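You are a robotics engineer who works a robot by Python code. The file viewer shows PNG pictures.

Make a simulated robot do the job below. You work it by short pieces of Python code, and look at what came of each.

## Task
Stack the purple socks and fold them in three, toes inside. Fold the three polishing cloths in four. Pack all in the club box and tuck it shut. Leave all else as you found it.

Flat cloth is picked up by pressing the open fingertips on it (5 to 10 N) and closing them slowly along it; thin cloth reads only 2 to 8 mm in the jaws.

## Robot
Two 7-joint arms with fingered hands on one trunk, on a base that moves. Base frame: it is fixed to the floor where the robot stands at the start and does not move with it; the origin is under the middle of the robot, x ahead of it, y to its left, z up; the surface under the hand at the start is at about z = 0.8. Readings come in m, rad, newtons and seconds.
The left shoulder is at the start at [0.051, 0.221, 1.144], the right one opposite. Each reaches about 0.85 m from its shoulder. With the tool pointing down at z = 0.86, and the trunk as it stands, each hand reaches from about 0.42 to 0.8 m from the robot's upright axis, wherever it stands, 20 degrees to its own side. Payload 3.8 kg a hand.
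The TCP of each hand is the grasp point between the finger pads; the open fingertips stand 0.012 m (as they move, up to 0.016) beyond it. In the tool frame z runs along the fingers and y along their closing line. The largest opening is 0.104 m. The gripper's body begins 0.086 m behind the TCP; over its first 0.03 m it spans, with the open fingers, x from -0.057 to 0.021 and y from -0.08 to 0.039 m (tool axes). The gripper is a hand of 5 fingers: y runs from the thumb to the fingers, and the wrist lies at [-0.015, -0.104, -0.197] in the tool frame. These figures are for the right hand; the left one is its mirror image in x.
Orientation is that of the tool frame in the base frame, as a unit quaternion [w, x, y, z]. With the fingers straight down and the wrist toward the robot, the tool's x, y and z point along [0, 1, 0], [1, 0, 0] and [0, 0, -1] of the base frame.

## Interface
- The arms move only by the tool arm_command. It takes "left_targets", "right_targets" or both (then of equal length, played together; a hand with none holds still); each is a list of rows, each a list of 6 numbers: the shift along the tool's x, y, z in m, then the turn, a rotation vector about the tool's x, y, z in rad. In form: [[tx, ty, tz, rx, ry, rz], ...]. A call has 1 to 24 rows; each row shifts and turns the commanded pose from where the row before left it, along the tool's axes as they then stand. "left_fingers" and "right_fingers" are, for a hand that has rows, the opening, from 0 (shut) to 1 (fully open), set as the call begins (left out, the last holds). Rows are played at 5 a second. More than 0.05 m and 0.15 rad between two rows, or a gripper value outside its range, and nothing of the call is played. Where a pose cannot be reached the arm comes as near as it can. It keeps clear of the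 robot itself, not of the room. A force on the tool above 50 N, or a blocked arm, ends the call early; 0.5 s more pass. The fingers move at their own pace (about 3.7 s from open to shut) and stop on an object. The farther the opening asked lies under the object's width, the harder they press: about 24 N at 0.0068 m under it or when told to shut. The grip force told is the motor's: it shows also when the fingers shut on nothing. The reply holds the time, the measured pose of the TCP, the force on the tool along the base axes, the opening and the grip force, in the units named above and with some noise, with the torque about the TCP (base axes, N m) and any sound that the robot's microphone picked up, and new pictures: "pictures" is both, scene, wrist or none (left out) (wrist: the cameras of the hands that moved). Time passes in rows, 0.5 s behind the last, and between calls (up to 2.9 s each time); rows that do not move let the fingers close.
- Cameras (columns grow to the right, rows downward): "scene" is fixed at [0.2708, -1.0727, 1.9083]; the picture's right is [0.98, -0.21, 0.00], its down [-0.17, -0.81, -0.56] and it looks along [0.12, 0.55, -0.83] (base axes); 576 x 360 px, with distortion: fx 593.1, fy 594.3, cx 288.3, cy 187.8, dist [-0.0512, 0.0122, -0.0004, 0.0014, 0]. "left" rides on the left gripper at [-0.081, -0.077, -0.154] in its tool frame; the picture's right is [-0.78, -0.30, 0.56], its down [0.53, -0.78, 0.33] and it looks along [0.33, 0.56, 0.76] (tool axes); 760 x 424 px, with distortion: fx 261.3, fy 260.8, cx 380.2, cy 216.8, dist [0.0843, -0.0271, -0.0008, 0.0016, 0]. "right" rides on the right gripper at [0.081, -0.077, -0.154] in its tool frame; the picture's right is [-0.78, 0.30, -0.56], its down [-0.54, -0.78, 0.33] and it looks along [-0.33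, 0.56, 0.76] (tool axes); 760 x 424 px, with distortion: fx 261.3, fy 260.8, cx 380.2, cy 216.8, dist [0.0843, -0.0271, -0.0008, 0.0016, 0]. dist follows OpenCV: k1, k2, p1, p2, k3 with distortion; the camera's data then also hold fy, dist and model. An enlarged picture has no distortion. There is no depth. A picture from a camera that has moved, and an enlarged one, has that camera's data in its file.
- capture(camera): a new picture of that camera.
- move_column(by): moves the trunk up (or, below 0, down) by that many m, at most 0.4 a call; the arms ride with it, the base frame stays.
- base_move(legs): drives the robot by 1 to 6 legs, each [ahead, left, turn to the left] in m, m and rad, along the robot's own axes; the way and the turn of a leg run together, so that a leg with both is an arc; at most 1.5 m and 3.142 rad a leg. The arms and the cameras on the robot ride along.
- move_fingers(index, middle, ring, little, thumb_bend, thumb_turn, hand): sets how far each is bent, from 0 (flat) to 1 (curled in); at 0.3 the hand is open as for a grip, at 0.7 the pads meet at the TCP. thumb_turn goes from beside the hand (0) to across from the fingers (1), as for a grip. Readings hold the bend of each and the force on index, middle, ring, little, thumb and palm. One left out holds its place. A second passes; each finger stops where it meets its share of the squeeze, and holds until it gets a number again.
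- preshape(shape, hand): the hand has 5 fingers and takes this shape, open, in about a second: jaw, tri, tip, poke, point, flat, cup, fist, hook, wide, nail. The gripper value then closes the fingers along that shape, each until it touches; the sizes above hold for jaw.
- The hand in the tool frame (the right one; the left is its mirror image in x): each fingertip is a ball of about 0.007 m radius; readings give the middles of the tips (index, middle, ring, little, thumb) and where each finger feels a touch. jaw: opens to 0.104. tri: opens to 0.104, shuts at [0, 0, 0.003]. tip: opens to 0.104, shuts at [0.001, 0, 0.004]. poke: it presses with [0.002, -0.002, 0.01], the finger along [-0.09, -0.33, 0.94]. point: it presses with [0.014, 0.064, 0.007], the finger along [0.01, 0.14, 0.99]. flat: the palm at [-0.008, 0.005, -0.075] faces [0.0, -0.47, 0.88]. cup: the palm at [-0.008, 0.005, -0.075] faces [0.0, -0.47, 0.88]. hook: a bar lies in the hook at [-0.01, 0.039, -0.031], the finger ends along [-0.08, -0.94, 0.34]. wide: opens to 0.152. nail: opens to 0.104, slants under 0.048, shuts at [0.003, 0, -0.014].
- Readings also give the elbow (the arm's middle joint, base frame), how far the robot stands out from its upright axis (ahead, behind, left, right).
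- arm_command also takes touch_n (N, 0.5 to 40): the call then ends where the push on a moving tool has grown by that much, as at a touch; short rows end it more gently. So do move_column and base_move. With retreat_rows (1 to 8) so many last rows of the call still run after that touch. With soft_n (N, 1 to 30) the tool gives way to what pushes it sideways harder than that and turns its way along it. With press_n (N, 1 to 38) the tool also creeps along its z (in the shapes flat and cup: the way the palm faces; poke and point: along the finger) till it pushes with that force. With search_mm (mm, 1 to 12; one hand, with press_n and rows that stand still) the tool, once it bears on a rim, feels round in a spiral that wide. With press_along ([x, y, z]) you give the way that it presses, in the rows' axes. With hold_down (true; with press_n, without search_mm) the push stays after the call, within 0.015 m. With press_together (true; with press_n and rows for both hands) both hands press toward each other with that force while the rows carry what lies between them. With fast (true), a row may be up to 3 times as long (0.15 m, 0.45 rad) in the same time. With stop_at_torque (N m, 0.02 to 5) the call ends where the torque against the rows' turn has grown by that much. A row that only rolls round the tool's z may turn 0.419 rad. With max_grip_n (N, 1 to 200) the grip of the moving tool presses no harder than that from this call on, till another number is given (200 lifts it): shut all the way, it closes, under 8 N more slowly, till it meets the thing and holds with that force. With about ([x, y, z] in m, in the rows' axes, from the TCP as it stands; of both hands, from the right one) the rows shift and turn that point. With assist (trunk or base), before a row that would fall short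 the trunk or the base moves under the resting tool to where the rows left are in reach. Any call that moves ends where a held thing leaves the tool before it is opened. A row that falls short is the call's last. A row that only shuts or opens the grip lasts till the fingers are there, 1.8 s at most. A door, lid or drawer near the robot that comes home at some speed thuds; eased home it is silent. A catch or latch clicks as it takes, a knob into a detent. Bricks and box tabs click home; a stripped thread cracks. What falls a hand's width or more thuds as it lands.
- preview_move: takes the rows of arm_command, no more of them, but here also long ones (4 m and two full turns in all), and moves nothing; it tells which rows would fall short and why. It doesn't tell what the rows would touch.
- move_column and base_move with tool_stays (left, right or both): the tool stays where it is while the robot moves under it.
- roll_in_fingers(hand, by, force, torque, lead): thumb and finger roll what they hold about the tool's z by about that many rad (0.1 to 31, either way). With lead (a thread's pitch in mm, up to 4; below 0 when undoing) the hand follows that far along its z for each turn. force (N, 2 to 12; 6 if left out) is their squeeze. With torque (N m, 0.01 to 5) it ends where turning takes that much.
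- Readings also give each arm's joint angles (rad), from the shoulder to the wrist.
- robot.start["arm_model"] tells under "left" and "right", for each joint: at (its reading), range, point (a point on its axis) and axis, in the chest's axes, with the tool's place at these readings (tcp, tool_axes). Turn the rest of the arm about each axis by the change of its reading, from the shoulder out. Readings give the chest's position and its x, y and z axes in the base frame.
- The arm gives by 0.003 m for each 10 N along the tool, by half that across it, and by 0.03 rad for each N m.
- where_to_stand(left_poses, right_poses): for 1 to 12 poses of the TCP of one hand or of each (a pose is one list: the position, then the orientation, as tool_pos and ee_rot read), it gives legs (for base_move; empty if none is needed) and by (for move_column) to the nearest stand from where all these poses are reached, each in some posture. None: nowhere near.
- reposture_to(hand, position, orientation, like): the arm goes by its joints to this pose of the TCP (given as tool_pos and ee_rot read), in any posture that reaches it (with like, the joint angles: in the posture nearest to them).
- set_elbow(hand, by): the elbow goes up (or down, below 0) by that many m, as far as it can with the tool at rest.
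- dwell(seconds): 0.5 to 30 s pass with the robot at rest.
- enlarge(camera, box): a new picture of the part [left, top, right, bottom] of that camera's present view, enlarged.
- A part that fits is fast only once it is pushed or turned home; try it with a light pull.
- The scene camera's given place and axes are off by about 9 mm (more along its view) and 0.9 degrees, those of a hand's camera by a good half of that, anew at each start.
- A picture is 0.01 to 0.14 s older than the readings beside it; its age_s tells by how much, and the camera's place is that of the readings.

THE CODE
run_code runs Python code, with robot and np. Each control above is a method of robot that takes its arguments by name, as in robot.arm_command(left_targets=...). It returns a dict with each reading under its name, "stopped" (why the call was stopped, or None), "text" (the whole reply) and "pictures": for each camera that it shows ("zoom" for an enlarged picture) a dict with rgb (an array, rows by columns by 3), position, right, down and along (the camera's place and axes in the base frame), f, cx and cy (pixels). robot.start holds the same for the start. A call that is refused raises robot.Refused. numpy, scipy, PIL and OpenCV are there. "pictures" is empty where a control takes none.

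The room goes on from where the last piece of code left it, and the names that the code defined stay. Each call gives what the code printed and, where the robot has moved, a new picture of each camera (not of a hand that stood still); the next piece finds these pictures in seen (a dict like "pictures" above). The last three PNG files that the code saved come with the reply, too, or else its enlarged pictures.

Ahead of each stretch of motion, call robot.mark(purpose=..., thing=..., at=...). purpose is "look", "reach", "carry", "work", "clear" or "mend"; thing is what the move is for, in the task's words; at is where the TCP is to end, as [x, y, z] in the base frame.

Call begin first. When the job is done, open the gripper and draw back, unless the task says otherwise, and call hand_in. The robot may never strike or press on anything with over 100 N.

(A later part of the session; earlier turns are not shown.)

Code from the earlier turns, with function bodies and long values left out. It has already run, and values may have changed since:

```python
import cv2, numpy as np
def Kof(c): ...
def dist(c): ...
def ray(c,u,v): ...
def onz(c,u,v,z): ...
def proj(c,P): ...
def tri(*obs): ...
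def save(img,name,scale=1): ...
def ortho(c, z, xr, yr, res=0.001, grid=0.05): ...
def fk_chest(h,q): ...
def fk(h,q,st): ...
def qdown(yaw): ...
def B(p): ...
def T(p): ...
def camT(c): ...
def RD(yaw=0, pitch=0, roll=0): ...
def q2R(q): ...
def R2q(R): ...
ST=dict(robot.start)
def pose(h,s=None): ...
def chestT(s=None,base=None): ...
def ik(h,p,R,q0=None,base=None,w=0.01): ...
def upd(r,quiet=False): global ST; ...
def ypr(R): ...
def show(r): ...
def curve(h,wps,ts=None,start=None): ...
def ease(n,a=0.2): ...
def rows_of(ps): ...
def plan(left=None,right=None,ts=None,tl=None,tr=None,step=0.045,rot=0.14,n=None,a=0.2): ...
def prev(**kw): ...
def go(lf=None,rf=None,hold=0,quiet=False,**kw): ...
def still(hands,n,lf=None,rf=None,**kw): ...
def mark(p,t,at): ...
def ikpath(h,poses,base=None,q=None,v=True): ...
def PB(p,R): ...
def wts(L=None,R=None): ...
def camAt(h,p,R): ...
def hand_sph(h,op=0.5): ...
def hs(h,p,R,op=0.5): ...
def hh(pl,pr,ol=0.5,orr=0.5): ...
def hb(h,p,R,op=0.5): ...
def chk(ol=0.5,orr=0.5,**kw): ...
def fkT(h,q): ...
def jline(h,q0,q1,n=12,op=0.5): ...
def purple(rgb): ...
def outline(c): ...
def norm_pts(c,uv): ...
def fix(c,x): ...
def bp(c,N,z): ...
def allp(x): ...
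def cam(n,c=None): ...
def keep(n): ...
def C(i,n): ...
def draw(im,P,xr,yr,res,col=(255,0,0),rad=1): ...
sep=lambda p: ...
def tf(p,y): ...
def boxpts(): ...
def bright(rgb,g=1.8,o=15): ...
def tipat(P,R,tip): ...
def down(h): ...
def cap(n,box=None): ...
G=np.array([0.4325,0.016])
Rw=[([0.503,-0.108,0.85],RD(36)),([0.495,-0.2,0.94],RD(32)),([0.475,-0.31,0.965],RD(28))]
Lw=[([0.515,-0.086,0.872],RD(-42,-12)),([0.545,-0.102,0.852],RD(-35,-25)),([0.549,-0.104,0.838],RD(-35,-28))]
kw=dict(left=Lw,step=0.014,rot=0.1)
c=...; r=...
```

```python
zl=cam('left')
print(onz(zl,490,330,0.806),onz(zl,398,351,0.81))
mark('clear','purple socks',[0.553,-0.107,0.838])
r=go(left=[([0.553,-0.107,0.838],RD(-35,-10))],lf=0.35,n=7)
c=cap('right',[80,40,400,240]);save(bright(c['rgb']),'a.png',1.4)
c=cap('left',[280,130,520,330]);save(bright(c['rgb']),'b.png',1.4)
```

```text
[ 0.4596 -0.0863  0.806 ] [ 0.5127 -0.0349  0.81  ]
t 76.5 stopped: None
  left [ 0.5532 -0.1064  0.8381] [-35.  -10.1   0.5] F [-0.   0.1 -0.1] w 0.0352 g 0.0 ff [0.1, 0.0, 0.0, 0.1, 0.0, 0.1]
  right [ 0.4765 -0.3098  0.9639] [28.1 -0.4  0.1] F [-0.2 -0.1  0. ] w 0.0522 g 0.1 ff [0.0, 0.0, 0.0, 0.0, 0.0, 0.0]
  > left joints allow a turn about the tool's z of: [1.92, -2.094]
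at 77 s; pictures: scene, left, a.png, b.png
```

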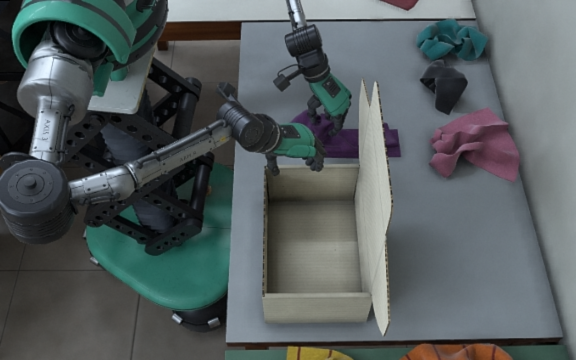

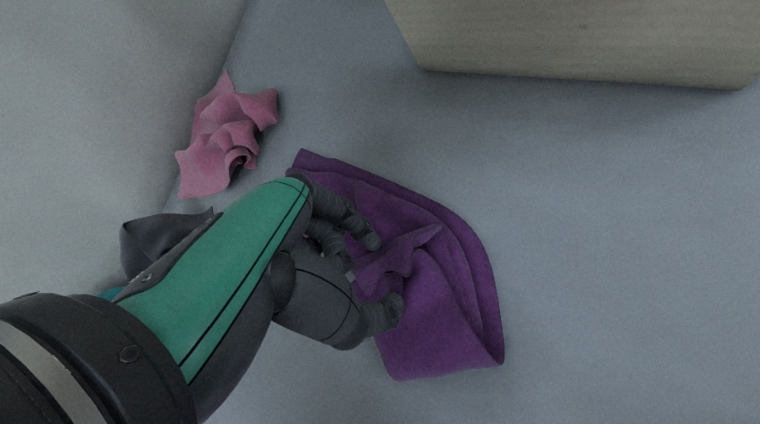

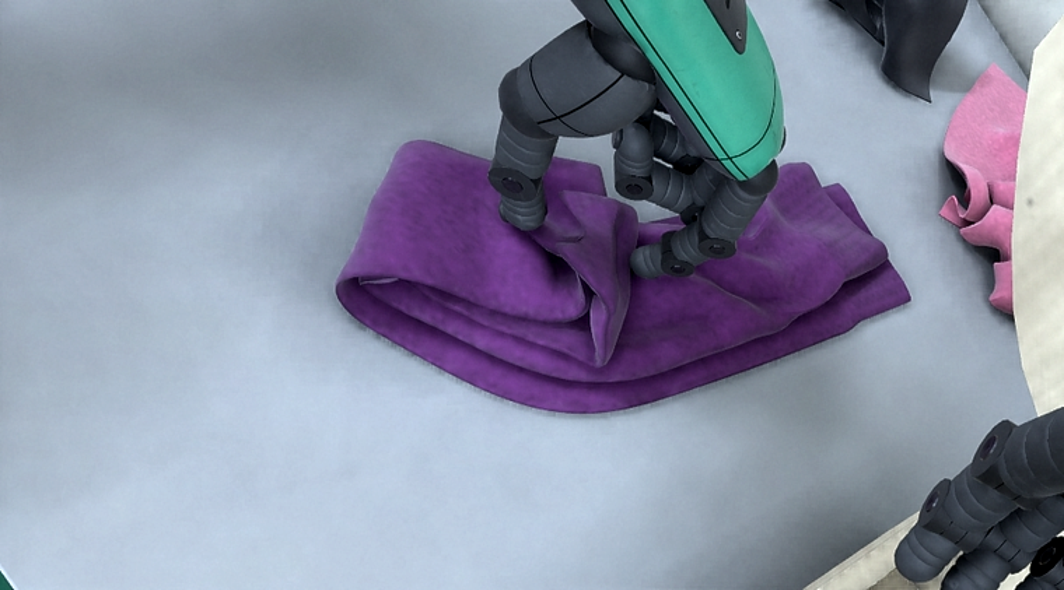

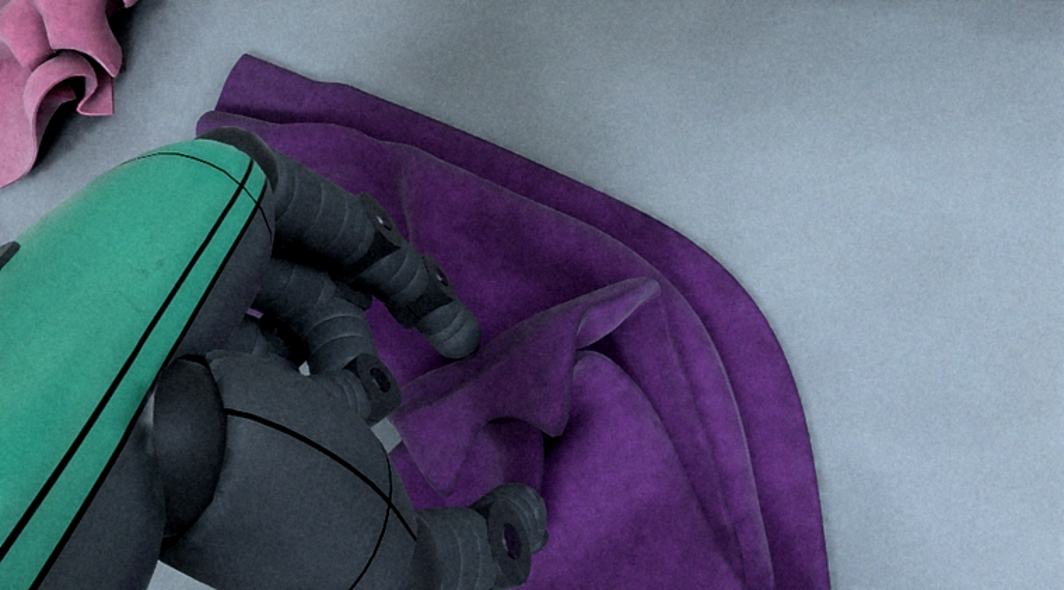

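```python
TH_=[0,-0.026,0.004]
R1=RD(-37,12)
mark('work','purple socks',tipat([0.592,-0.13,0.824],R1,TH_))
Lw=[(tipat([0.531,-0.09,0.828],RD(-36,5),TH_),RD(-36,5)),(tipat([0.56,-0.11,0.826],R1,TH_),R1),(tipat([0.592,-0.13,0.824],R1,TH_),R1),([0.64,-0.125,0.87],RD(-30,10))]
kw=dict(left=Lw,step=0.013,rot=0.12,ts=[0.17,0.42,0.68,1])
chk(0.35,0.5,**kw);r=prev(**kw)
if 'every row' in r['text']:
    r=go(**kw)
    c=cap('right',[80,40,400,240]);save(bright(c['rgb']),'a.png',1.4)
    zl=cam('left');zs=cap('scene',[235,60,425,175])
    xr,yr=(0.42,0.78),(-0.22,0.02)
    save(np.hstack([bright(ortho(k,0.812,xr,yr,0.0005),1.6) for k in (zl,c,zs)]),'c.png')
```

```text
hand-hand [0.108, 0.111, 0.12, 0.134, 0.148, 0.154, 0.153, 0.147, 0.139, 0.129, 0.12, 0.113, 0.11, 0.107, 0.103, 0.101, 0.101, 0.102, 0.103]
min box L 0.047 R 0.031 min z L 0.815 R 0.951
18 rows: every row is in reach
left fingertips at the last pose, as now bent (base frame): [[0.622, -0.265, 0.871], [0.599, -0.235, 0.916], [0.607, -0.219, 0.923], [0.613, -0.209, 0.93], [0.584, -0.232, 0.863]]
t 80.8 stopped: None
  left [ 0.6405 -0.1244  0.8705] [-29.9  10.1  -0.5] F [ 0.  -0.2 -0.2] w 0.0352 g 0.0 ff [0.0, 0.0, 0.1, 0.0, 0.0, 0.0]
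  right [ 0.4764 -0.3097  0.9639] [28.1 -0.4  0.1] F [ 0.2 -0.2 -0.1] w 0.0522 g 0.1 ff [0.0, 0.0, 0.1, 0.1, 0.1, 0.0]
  > left joints allow a turn about the tool's z of: [0.524, -2.094]
at 81 s; pictures: scene, left, a.png, c.png
```

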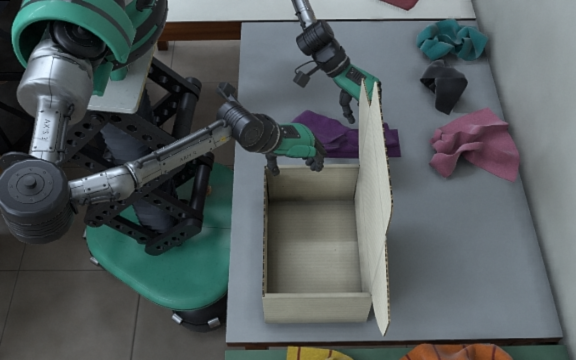

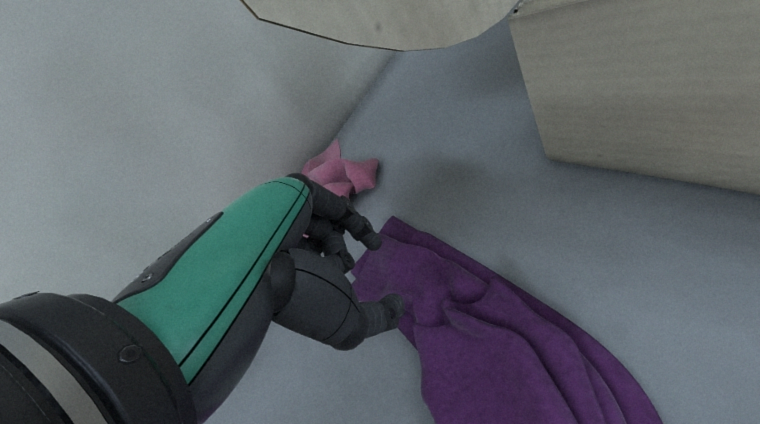

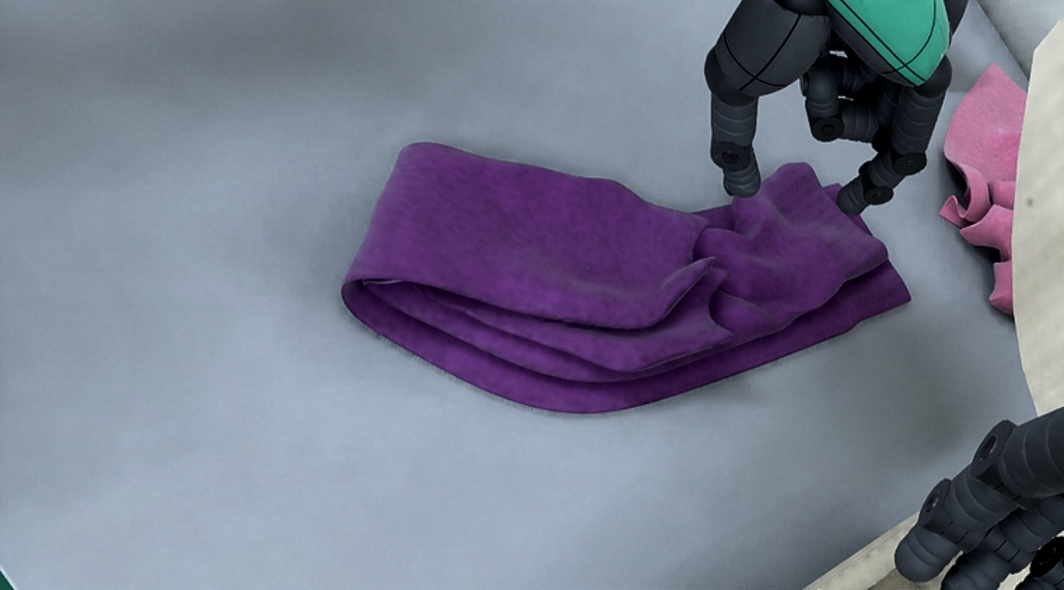

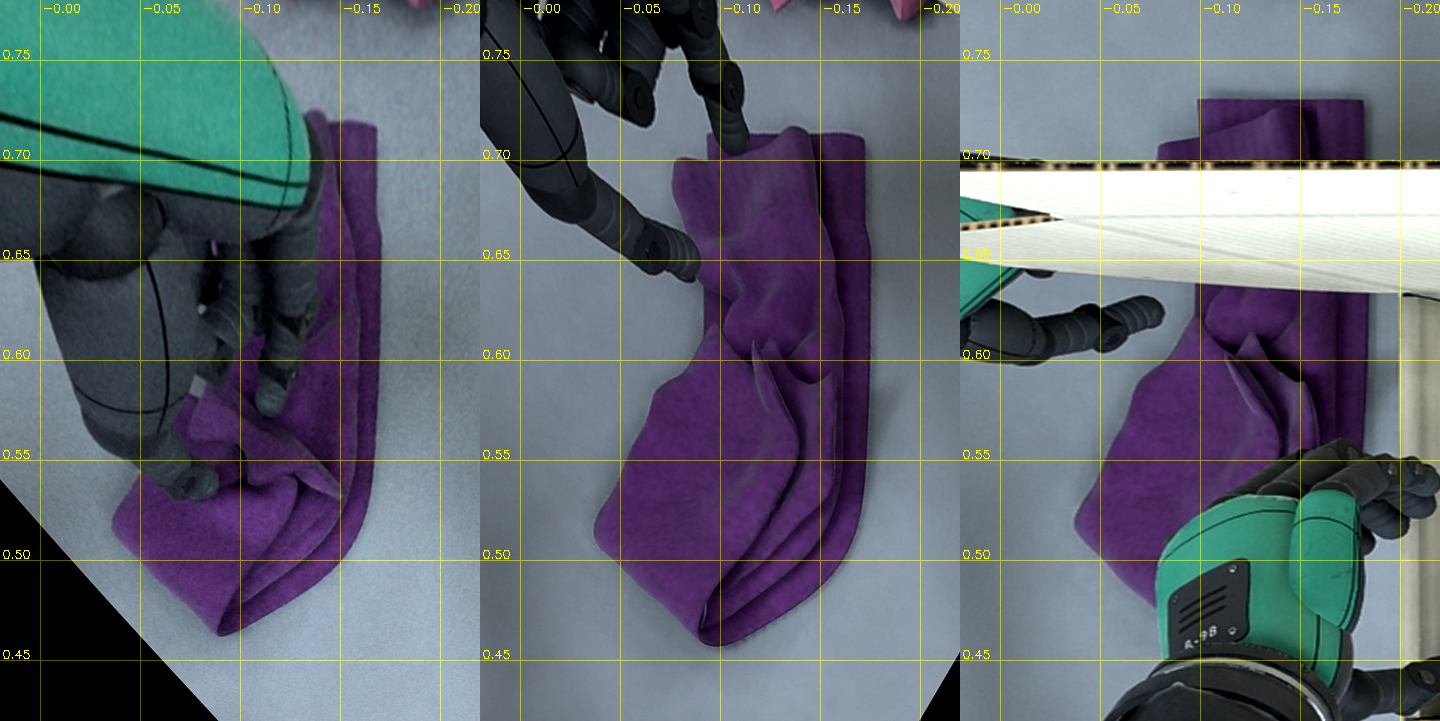

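```python
Rc=RD(-10,0,-25)
print(Rc@np.array([-0.081,-0.077,-0.154]))
G=np.array([0.702,-0.121])
Lw=[([0.69,-0.12,0.85],RD(-15,3,-20)),([*G,0.817],Rc)]
kw=dict(left=Lw,step=0.018,rot=0.12)
chk(0.35,0.5,**kw);r=prev(**kw)
```

```text
[-0.0773  0.0052  0.1738]
hand-hand [0.105, 0.106, 0.11, 0.116, 0.123, 0.131, 0.139, 0.147, 0.155, 0.161, 0.163]
min box L 0.033 R 0.031 min z L 0.796 R 0.951
10 rows: every row is in reach
left fingertips at the last pose, as now bent (base frame): [[0.687, -0.268, 0.814], [0.67, -0.231, 0.857], [0.674, -0.212, 0.857], [0.678, -0.2, 0.859], [0.639, -0.249, 0.815]]
at 81 s; pictures: scene
```

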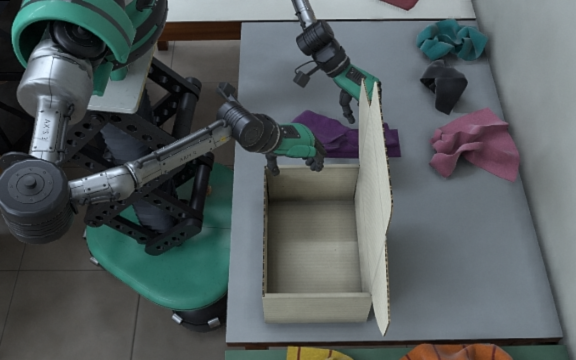

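```python
mark('reach','purple socks',[*G,0.815])
r=go(**kw)
r=still(['left'],3,press_n=6,press_along=down('left'))
c=cap('right',[180,40,400,200]);save(bright(c['rgb']),'a.png',1.4)
c=cap('left',[280,150,500,360]);save(bright(c['rgb']),'b.png',1.4)
```

```text
t 83.2 stopped: None
  left [ 0.7014 -0.1203  0.8171] [ -9.9  -0.1 -24.7] F [ 0.1 -0.2  0.4] w 0.0352 g 0.1 ff [0.2, 0.1, 0.1, 0.0, 0.0, 0.0]
  right [ 0.4764 -0.3096  0.964 ] [28.1 -0.4  0.1] F [ 0.   0.  -0.3] w 0.0522 g 0.1 ff [0.0, 0.1, 0.1, 0.0, 0.0, 0.1]
  > left joints allow a turn about the tool's z of: [0.175, -1.222]
t 84.1 stopped: None
  left [ 0.702  -0.1206  0.8158] [ -9.9  -0.2 -24.8] F [0.1 0.8 6.2] w 0.036 g 0.1 ff [0.1, 0.1, 0.1, 0.0, 0.0, 0.0]
  right [ 0.4758 -0.3096  0.9641] [28.1 -0.4  0.1] F [ 0.1  0.  -0.5] w 0.0522 g 0.1 ff [0.0, 0.1, 0.0, 0.0, 0.0, 0.0]
  > left joints allow a turn about the tool's z of: [0.175, -1.222]
at 84 s; pictures: scene, left, a.png, b.png
```

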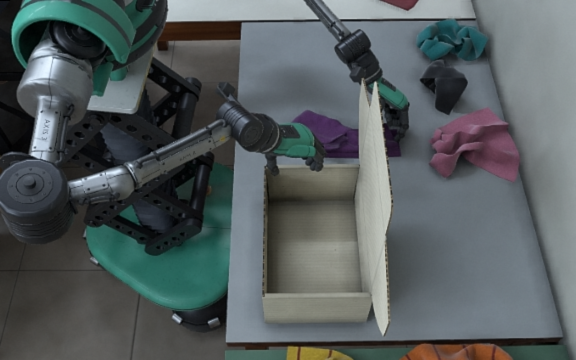

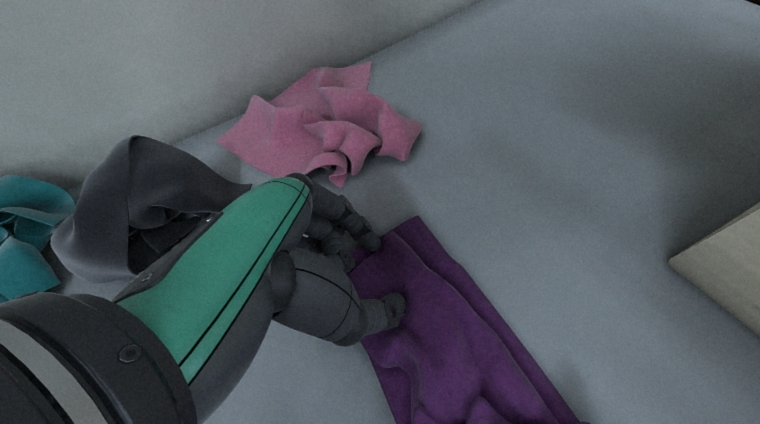

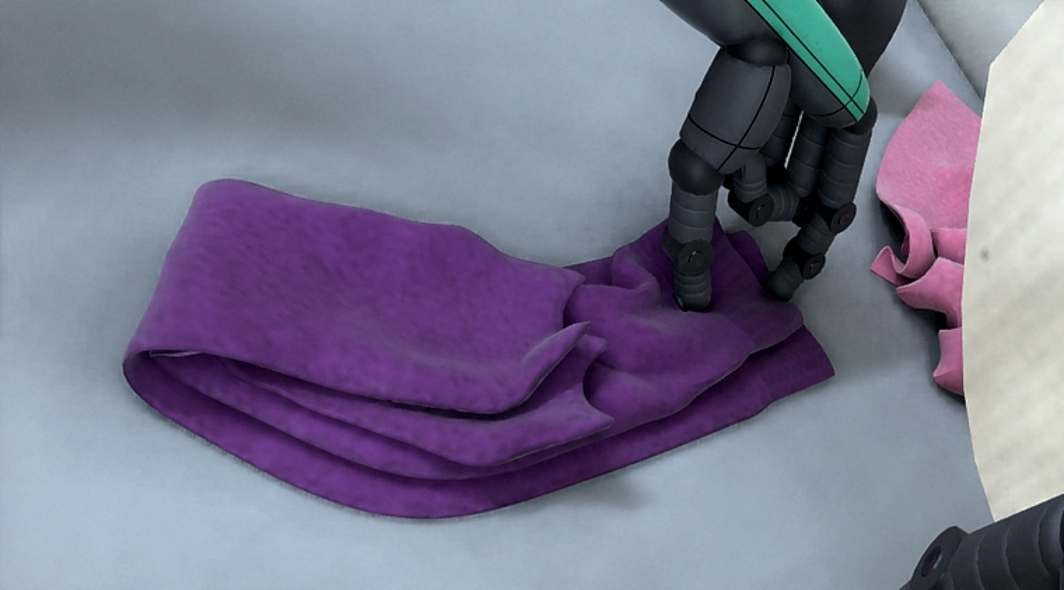

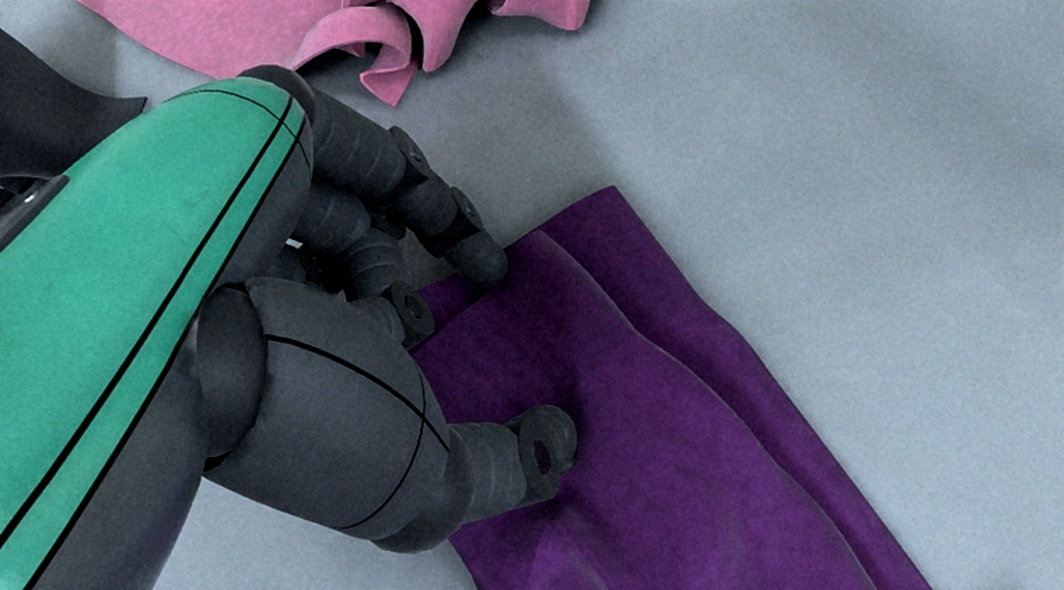

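```python
def pinch(h,shift=0.0,nsh=5,n=9,force=6,grip=10):
    p,R=pose(h);y=R[:,1].copy();y[2]=0;y/=np.linalg.norm(y)
    d=R.T@(y*shift/nsh)
    rows=[[float(d[0]),float(d[1]),float(d[2]),0,0,0]]*nsh+[[0.]*6]*(n-nsh)
    return upd(robot.arm_command(**{h+'_targets':rows,h+'_fingers':0},press_n=force,press_along=down(h),max_grip_n=grip))
mark('work','purple socks',[0.69,-0.119,0.816])
r=pinch('left',-0.012);print(ST['left_fingertips'])
mark('work','purple socks',[0.615,-0.118,0.89])
Lw=[([0.683,-0.119,0.84],RD(-11,3,-24)),([0.655,-0.119,0.873],RD(-14,10,-22)),([0.615,-0.118,0.89],RD(-18,18,-18))]
kw=dict(left=Lw,step=0.016,rot=0.1)
chk(0.0,0.5,**kw);r=prev(**kw)
if 'every row' in r['text']:
    r=go(**kw)
    c=cap('right',[150,20,400,200]);save(bright(c['rgb']),'a.png',1.4)
```

```text
t 86.4 stopped: None
  left [ 0.6913 -0.1193  0.8154] [ -9.9   0.  -24.9] F [0.  1.8 7.8] w 0.0 g 9.7 ff [0.0, 0.0, 0.0, 0.1, 0.0, 0.1]
  right [ 0.4759 -0.3098  0.9641] [28.1 -0.4  0.1] F [ 0.2  0.1 -0.3] w 0.0522 g 0.1 ff [0.1, 0.0, 0.0, 0.0, 0.1, 0.0]
  > left joints allow a turn about the tool's z of: [0.349, -1.396]
[[-0.0033, 0.0052, 0.0032], [0.0082, -0.004, -0.0465], [0.0247, -0.0075, -0.0549], [0.036, -0.0089, -0.0622], [-0.0026, -0.013, 0.0044]]
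hand-hand [0.159, 0.158, 0.155, 0.15, 0.146, 0.143, 0.142, 0.142, 0.143, 0.145, 0.145]
min box L 0.038 R 0.031 min z L 0.795 R 0.951
10 rows: every row is in reach
left fingertips at the last pose, as now bent (base frame): [[0.582, -0.243, 0.884], [0.574, -0.209, 0.926], [0.58, -0.191, 0.928], [0.585, -0.179, 0.929], [0.567, -0.234, 0.879]]
t 88.8 stopped: None
  left [ 0.6131 -0.1177  0.8852] [-18.2  17.9 -17.8] F [ 0.4 -0.2 -0.1] w 0.0 g 10.2 ff [0.0, 0.0, 0.0, 0.1, 0.1, 0.1]
  right [ 0.4763 -0.3099  0.964 ] [28.1 -0.4  0.1] F [ 0.2  0.  -0.4] w 0.0522 g 0.0 ff [0.0, 0.0, 0.0, 0.0, 0.1, 0.0]
  > left joints allow a turn about the tool's z of: [5.934, -2.443]
at 89 s; pictures: scene, left, a.png
```

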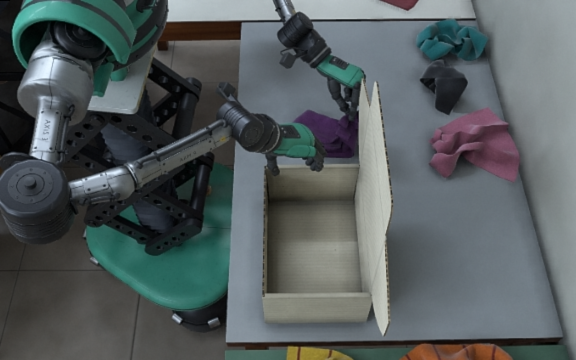

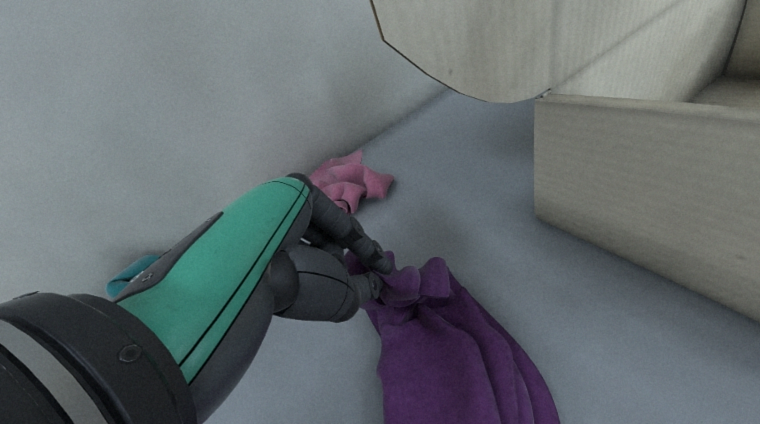

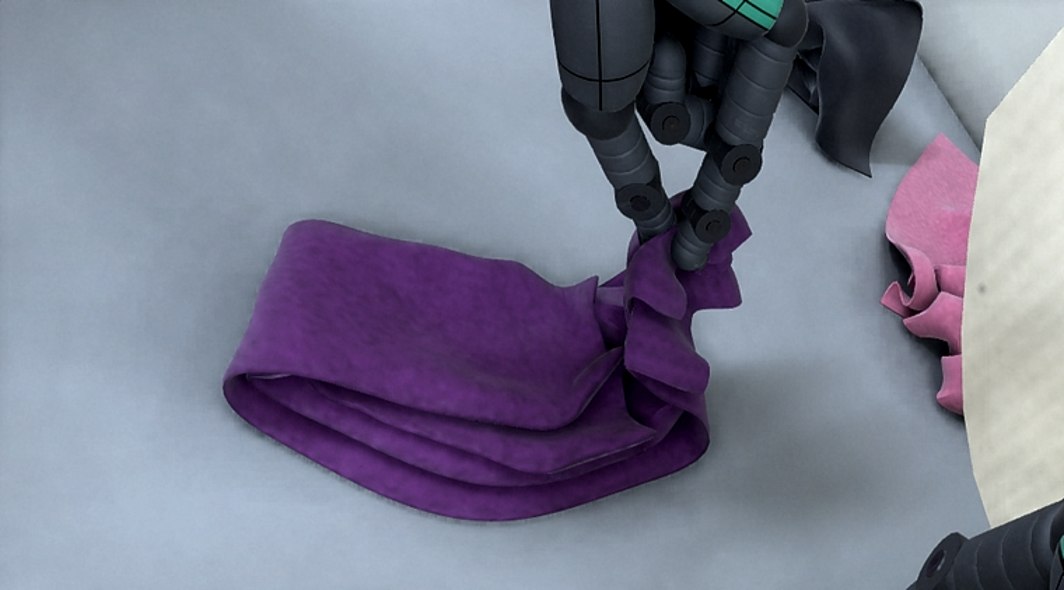

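```python
mark('work','purple socks',[0.54,-0.108,0.85])
Lw=[([0.572,-0.113,0.882],RD(-20,27,-12)),([0.543,-0.109,0.866],RD(-20,33,-6)),([0.537,-0.108,0.851],RD(-20,33,-5))]
kw=dict(left=Lw,step=0.014,rot=0.1)
chk(0.3,0.5,**kw);r=prev(**kw)
if 'every row' in r['text']:
    r=go(**kw)
    c=cap('right',[110,40,360,200]);save(bright(c['rgb']),'a.png',1.4)
    c=cap('scene',[270,70,390,170]);save(bright(c['rgb'],1.5),'b.png',1.8)
```

```text
hand-hand [0.145, 0.146, 0.15, 0.156, 0.161, 0.161, 0.165, 0.166, 0.167, 0.168]
min box L 0.072 R 0.031 min z L 0.826 R 0.951
9 rows: every row is in reach
left fingertips at the last pose, as now bent (base frame): [[0.507, -0.217, 0.85], [0.483, -0.183, 0.899], [0.489, -0.167, 0.902], [0.492, -0.154, 0.904], [0.508, -0.203, 0.847]]
t 91.1 stopped: None
  left [ 0.5367 -0.1086  0.8509] [-19.8  33.3  -4.8] F [ 0.3  0.5 -0.6] w 0.0 g 10.1 ff [0.1, 0.1, 0.1, 0.1, 0.0, 0.0]
  right [ 0.4763 -0.3097  0.964 ] [28.1 -0.4  0.1] F [ 0.3 -0.  -0.3] w 0.0522 g 0.0 ff [0.0, 0.1, 0.1, 0.0, 0.0, 0.0]
  > left joints allow a turn about the tool's z of: [5.934, -1.92]
at 91 s; pictures: scene, left, a.png, b.png
```

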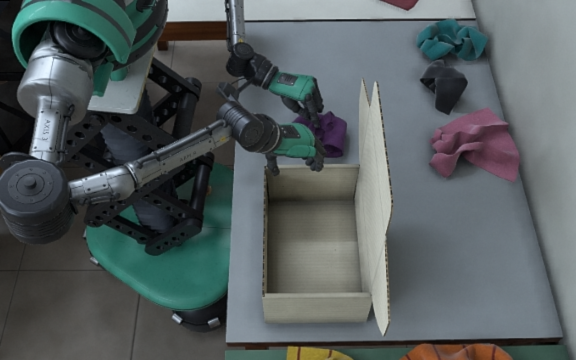

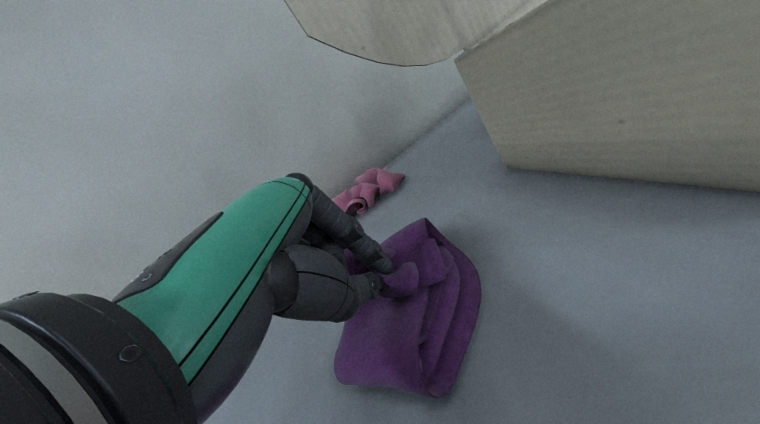

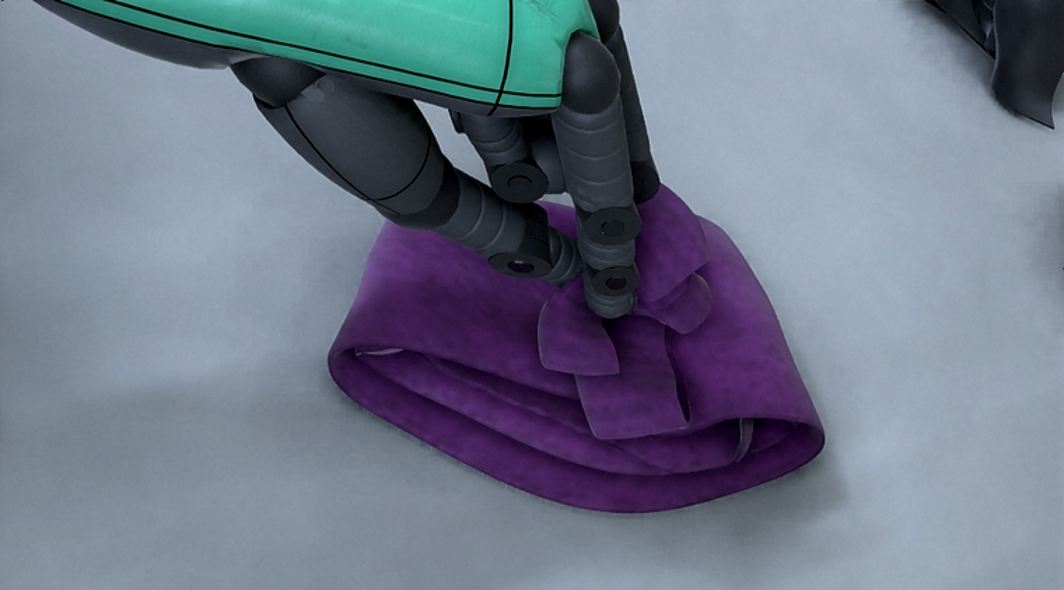

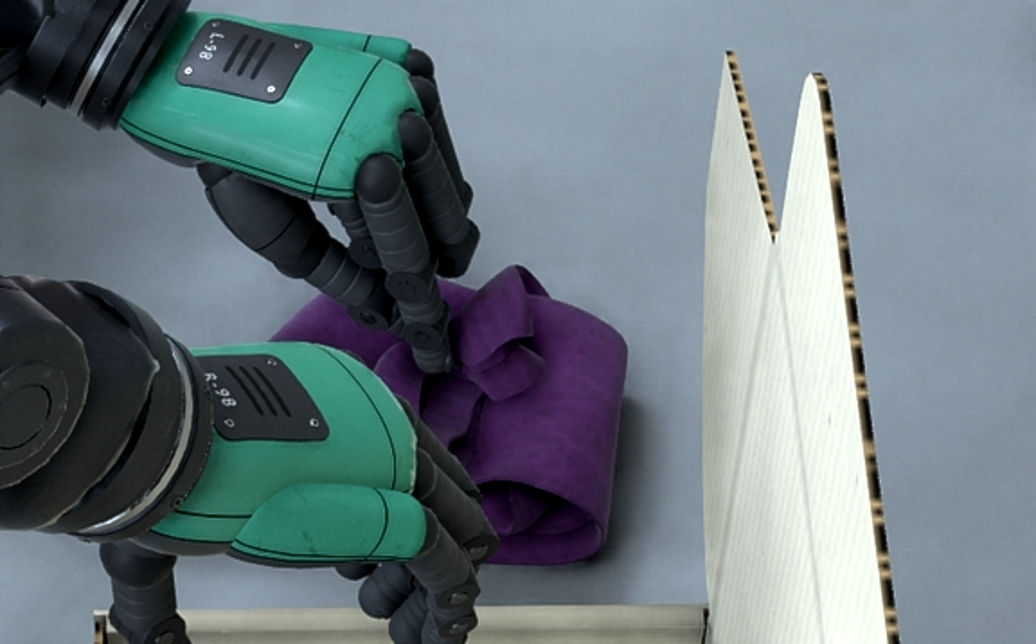

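```python
zs=cap('scene',[270,70,390,170]);zr=cap('right',[110,40,360,200])
print('fold top R',tri((zs,560/1.8,488/1.8),(zr,775/1.4,420/1.4)))
mark('clear','purple socks',[0.553,-0.112,0.852])
r=go(left=[([0.553,-0.112,0.853],RD(-18,0,-5))],lf=0.45,n=7,rot=0.145)
print(ST['left_fingertips'])
c=cap('right',[110,40,360,200]);save(bright(c['rgb']),'a.png',1.4)
c=cap('scene',[270,70,390,170]);save(bright(c['rgb'],1.5),'b.png',1.8)
```

```text
fold top R (array([ 0.5829, -0.1506,  0.8128]), [0.0024, 0.0024])
t 95.8 stopped: None
  left [ 0.5536 -0.1119  0.8543] [-18.1  -0.2  -4.9] F [ 0.5  0.  -0.5] w 0.046 g 0.0 ff [0.0, 0.0, 0.0, 0.0, 0.0, 0.0]
  right [ 0.4763 -0.3099  0.9639] [28.1 -0.4  0.1] F [ 0.2 -0.1 -0.5] w 0.0522 g 0.0 ff [0.1, 0.0, 0.0, 0.0, 0.1, 0.0]
  > left joints allow a turn about the tool's z of: [3.491, -1.222]
[[0.0001, 0.0298, 0.0041], [0.0085, -0.0036, -0.0482], [0.0248, -0.0062, -0.0552], [0.037, -0.0077, -0.062], [0.0002, -0.0308, 0.0028]]
at 96 s; pictures: scene, left, a.png, b.png
```

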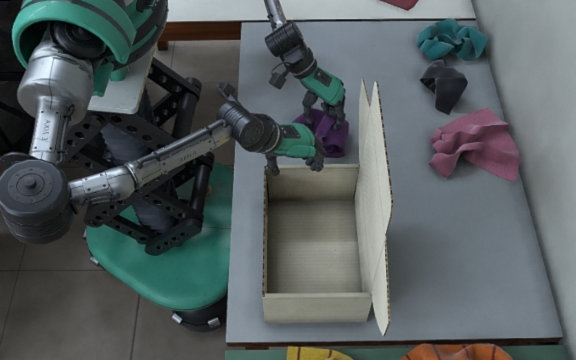

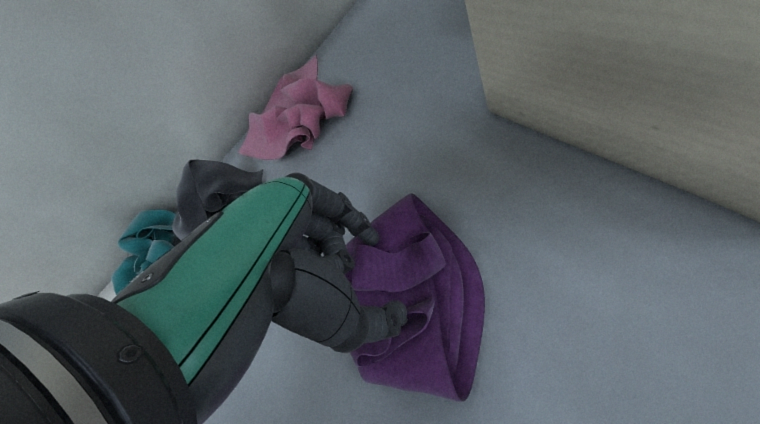

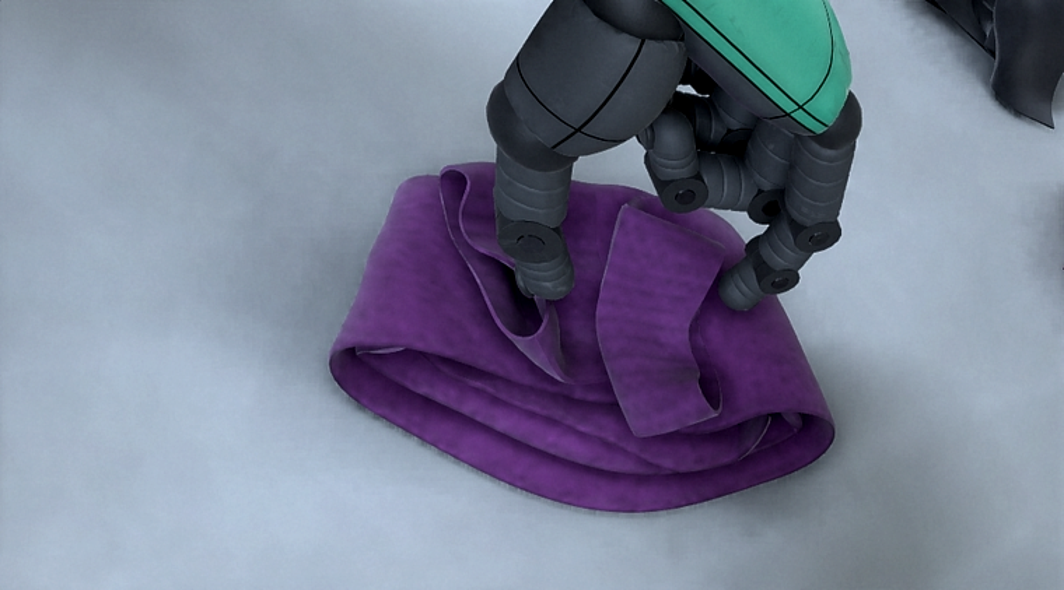

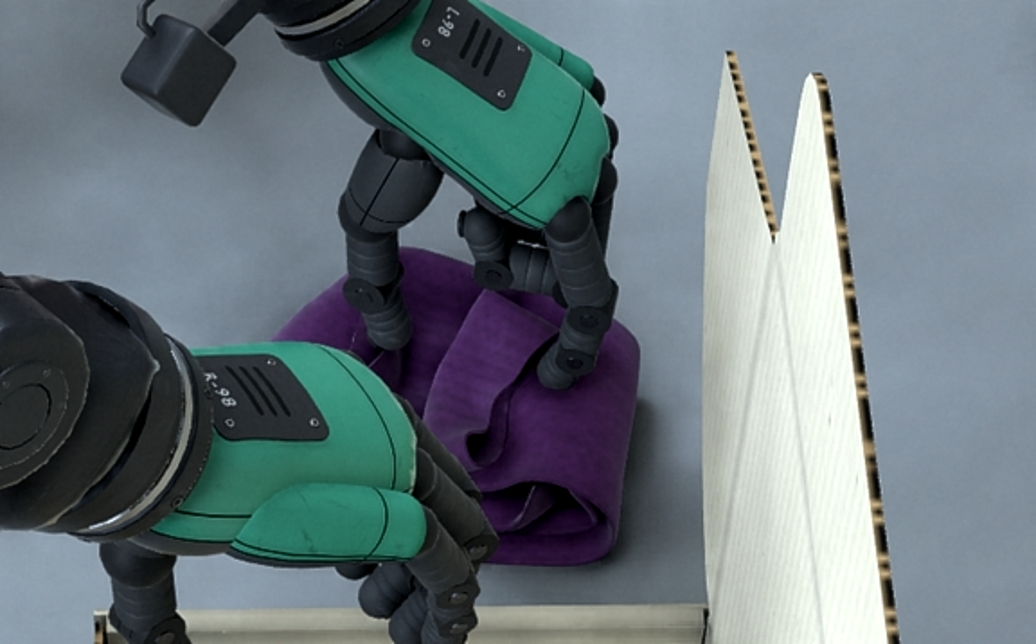

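```python
zs=cap('scene',[270,70,390,170]);zr=cap('right',[110,40,360,200]);zl=cap('left')
print('hem edge R',tri((zs,472/1.8,468/1.8),(zr,718/1.4,413/1.4),(zl,430,233)))
print('hem edge mid',tri((zs,497/1.8,395/1.8),(zr,690/1.4,335/1.4)))
print('hem fold R',tri((zr,640/1.4,435/1.4),(zl,446,265)))
print('hem fold L',tri((zs,483/1.8,290/1.8),(zr,623/1.4,205/1.4)))
print('top of flap',tri((zs,550/1.8,480/1.8),(zr,775/1.4,412/1.4)))
```

```text
hem edge R (array([ 0.5508, -0.1536,  0.8332]), [0.0008, 0.0023, 0.0016])
hem edge mid (array([ 0.5613, -0.1191,  0.8284]), [0.0014, 0.0014])
hem fold R (array([ 0.5295, -0.1453,  0.8195]), [0.0013, 0.0013])
hem fold L (array([ 0.5579, -0.0779,  0.8411]), [0.0005, 0.0005])
top of flap (array([ 0.5793, -0.1513,  0.8198]), [0.0015, 0.0015])
at 96 s; pictures: 150_zoom.png, 151_zoom.png
```

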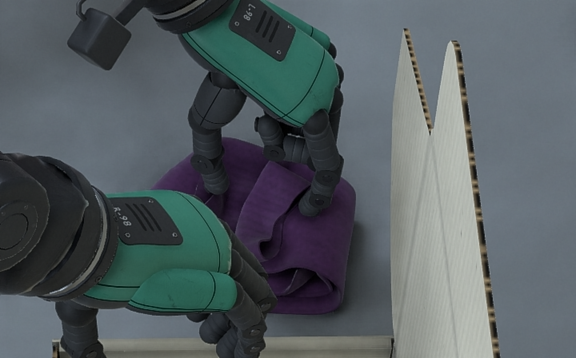

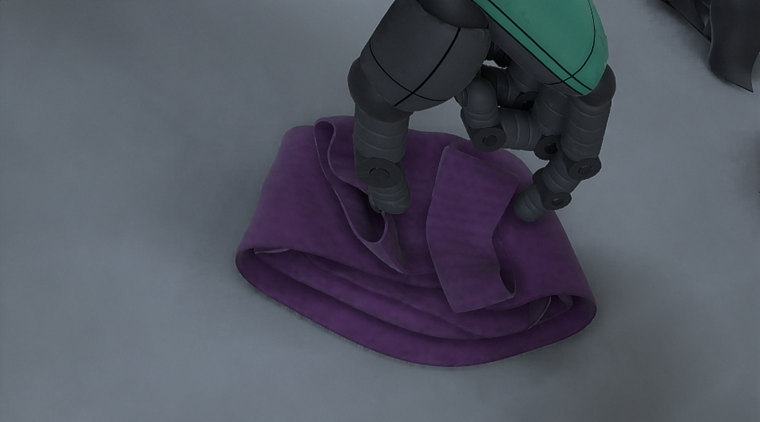

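```python
IX=[0,0.030,0.004];R1=RD(-20,-15,0)
mark('work','purple socks',tipat([0.495,-0.096,0.834],R1,IX))
Lw=[(tipat([0.582,-0.122,0.833],R1,IX),R1),(tipat([0.555,-0.114,0.830],R1,IX),R1),(tipat([0.5,-0.098,0.832],R1,IX),R1),(tipat([0.49,-0.08,0.875],RD(-22,-5),IX),RD(-22,-5))]
kw=dict(left=Lw,step=0.013,rot=0.12,ts=[0.2,0.38,0.72,1])
chk(0.45,0.5,**kw);r=prev(**kw)
if 'every row' in r['text']:
    r=go(**kw)
    c=cap('right',[110,40,360,200]);save(bright(c['rgb']),'a.png',1.4)
    c=cap('scene',[270,70,390,170]);save(bright(c['rgb'],1.5),'b.png',1.8)
```

```text
hand-hand [0.106, 0.104, 0.097, 0.087, 0.077, 0.071, 0.072, 0.078, 0.085, 0.092, 0.1, 0.106, 0.113, 0.112, 0.113, 0.113, 0.113, 0.114, 0.116, 0.118, 0.118]
min box L 0.067 R 0.031 min z L 0.821 R 0.951
20 rows: every row is in reach
left fingertips at the last pose, as now bent (base frame): [[0.465, -0.175, 0.875], [0.444, -0.152, 0.929], [0.452, -0.137, 0.937], [0.458, -0.126, 0.944], [0.414, -0.142, 0.881]]
t 100.5 stopped: None
  left [ 0.463  -0.069   0.8807] [-21.7  -4.9  -0.2] F [ 0.1  0.  -0.6] w 0.0468 g 0.0 ff [0.1, 0.0, 0.0, 0.1, 0.1, 0.0]
  right [ 0.4763 -0.3099  0.9639] [28.1 -0.4  0.1] F [ 0.4 -0.  -0.5] w 0.0522 g 0.0 ff [0.0, 0.0, 0.0, 0.1, 0.0, 0.0]
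  > left joints allow a turn about the tool's z of: [4.014, -0.698]
at 100 s; pictures: scene, left, a.png, b.png
```

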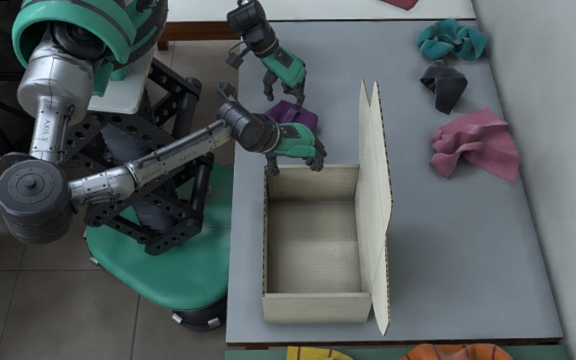

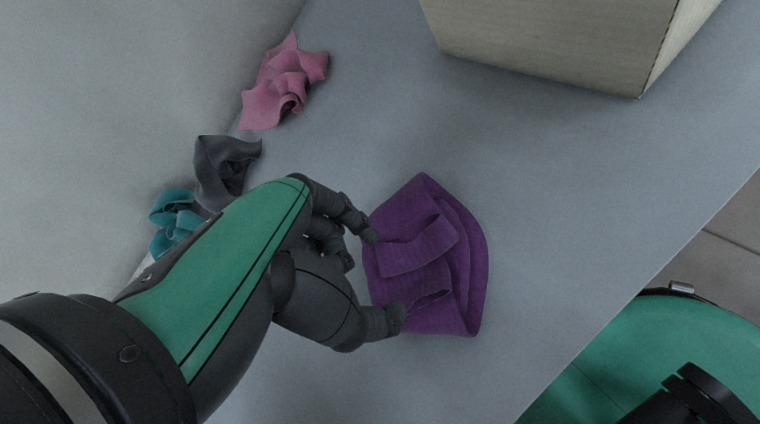

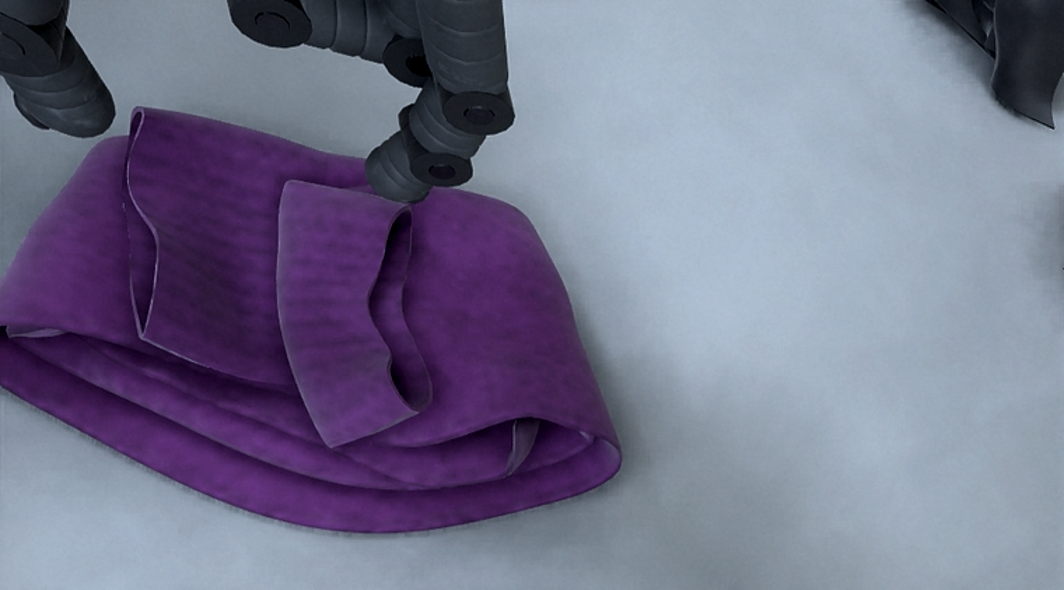

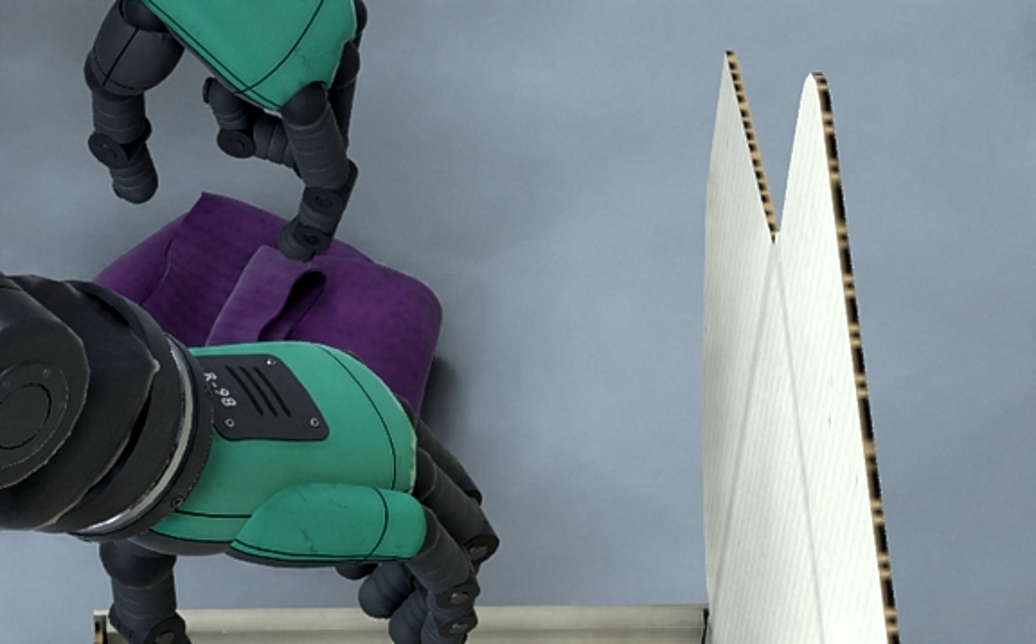

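```python
zs=cap('scene',[270,70,390,170]);zr=cap('right',[110,40,360,200]);zl=cap('left',[340,160,520,350])
save(bright(zl['rgb']),'a.png',1.4)
print('hem edge L',tri((zs,318/1.8,270/1.8),(zr,408/1.4,205/1.4)))
print('hem fold L',tri((zs,262/1.8,247/1.8),(zr,288/1.4,182/1.4)))
l0=cam('left')
print('hem fold R',tri((l0,460,236),(zr,332/1.4,446/1.4)))
print('hem edge R',tri((l0,440,213),(zr,420/1.4,411/1.4)))
print('hem fold L',tri((l0,382,278),(zr,288/1.4,182/1.4)))
print('inner cuff R',tri((l0,452,290),(zr,143/1.4,338/1.4)))
xr,yr=(0.38,0.6),(-0.2,0.02)
save(np.hstack([bright(ortho(k,0.83,xr,yr,0.0004),1.6) for k in (zl,zr)]),'c.png')
```

```text
hem edge L (array([ 0.4981, -0.0632,  0.8355]), [0.0003, 0.0003])
hem fold L (array([ 0.4775, -0.0402,  0.8217]), [0.0002, 0.0002])
hem fold R (array([ 0.4487, -0.1211,  0.8214]), [0.0015, 0.0015])
hem edge R (array([ 0.4679, -0.1265,  0.8386]), [0.0013, 0.0013])
hem fold L (array([ 0.4736, -0.0508,  0.8368]), [0.0016, 0.0016])
inner cuff R (array([ 0.4241, -0.0839,  0.8286]), [0.0014, 0.0014])
at 100 s; pictures: a.png, c.png
```

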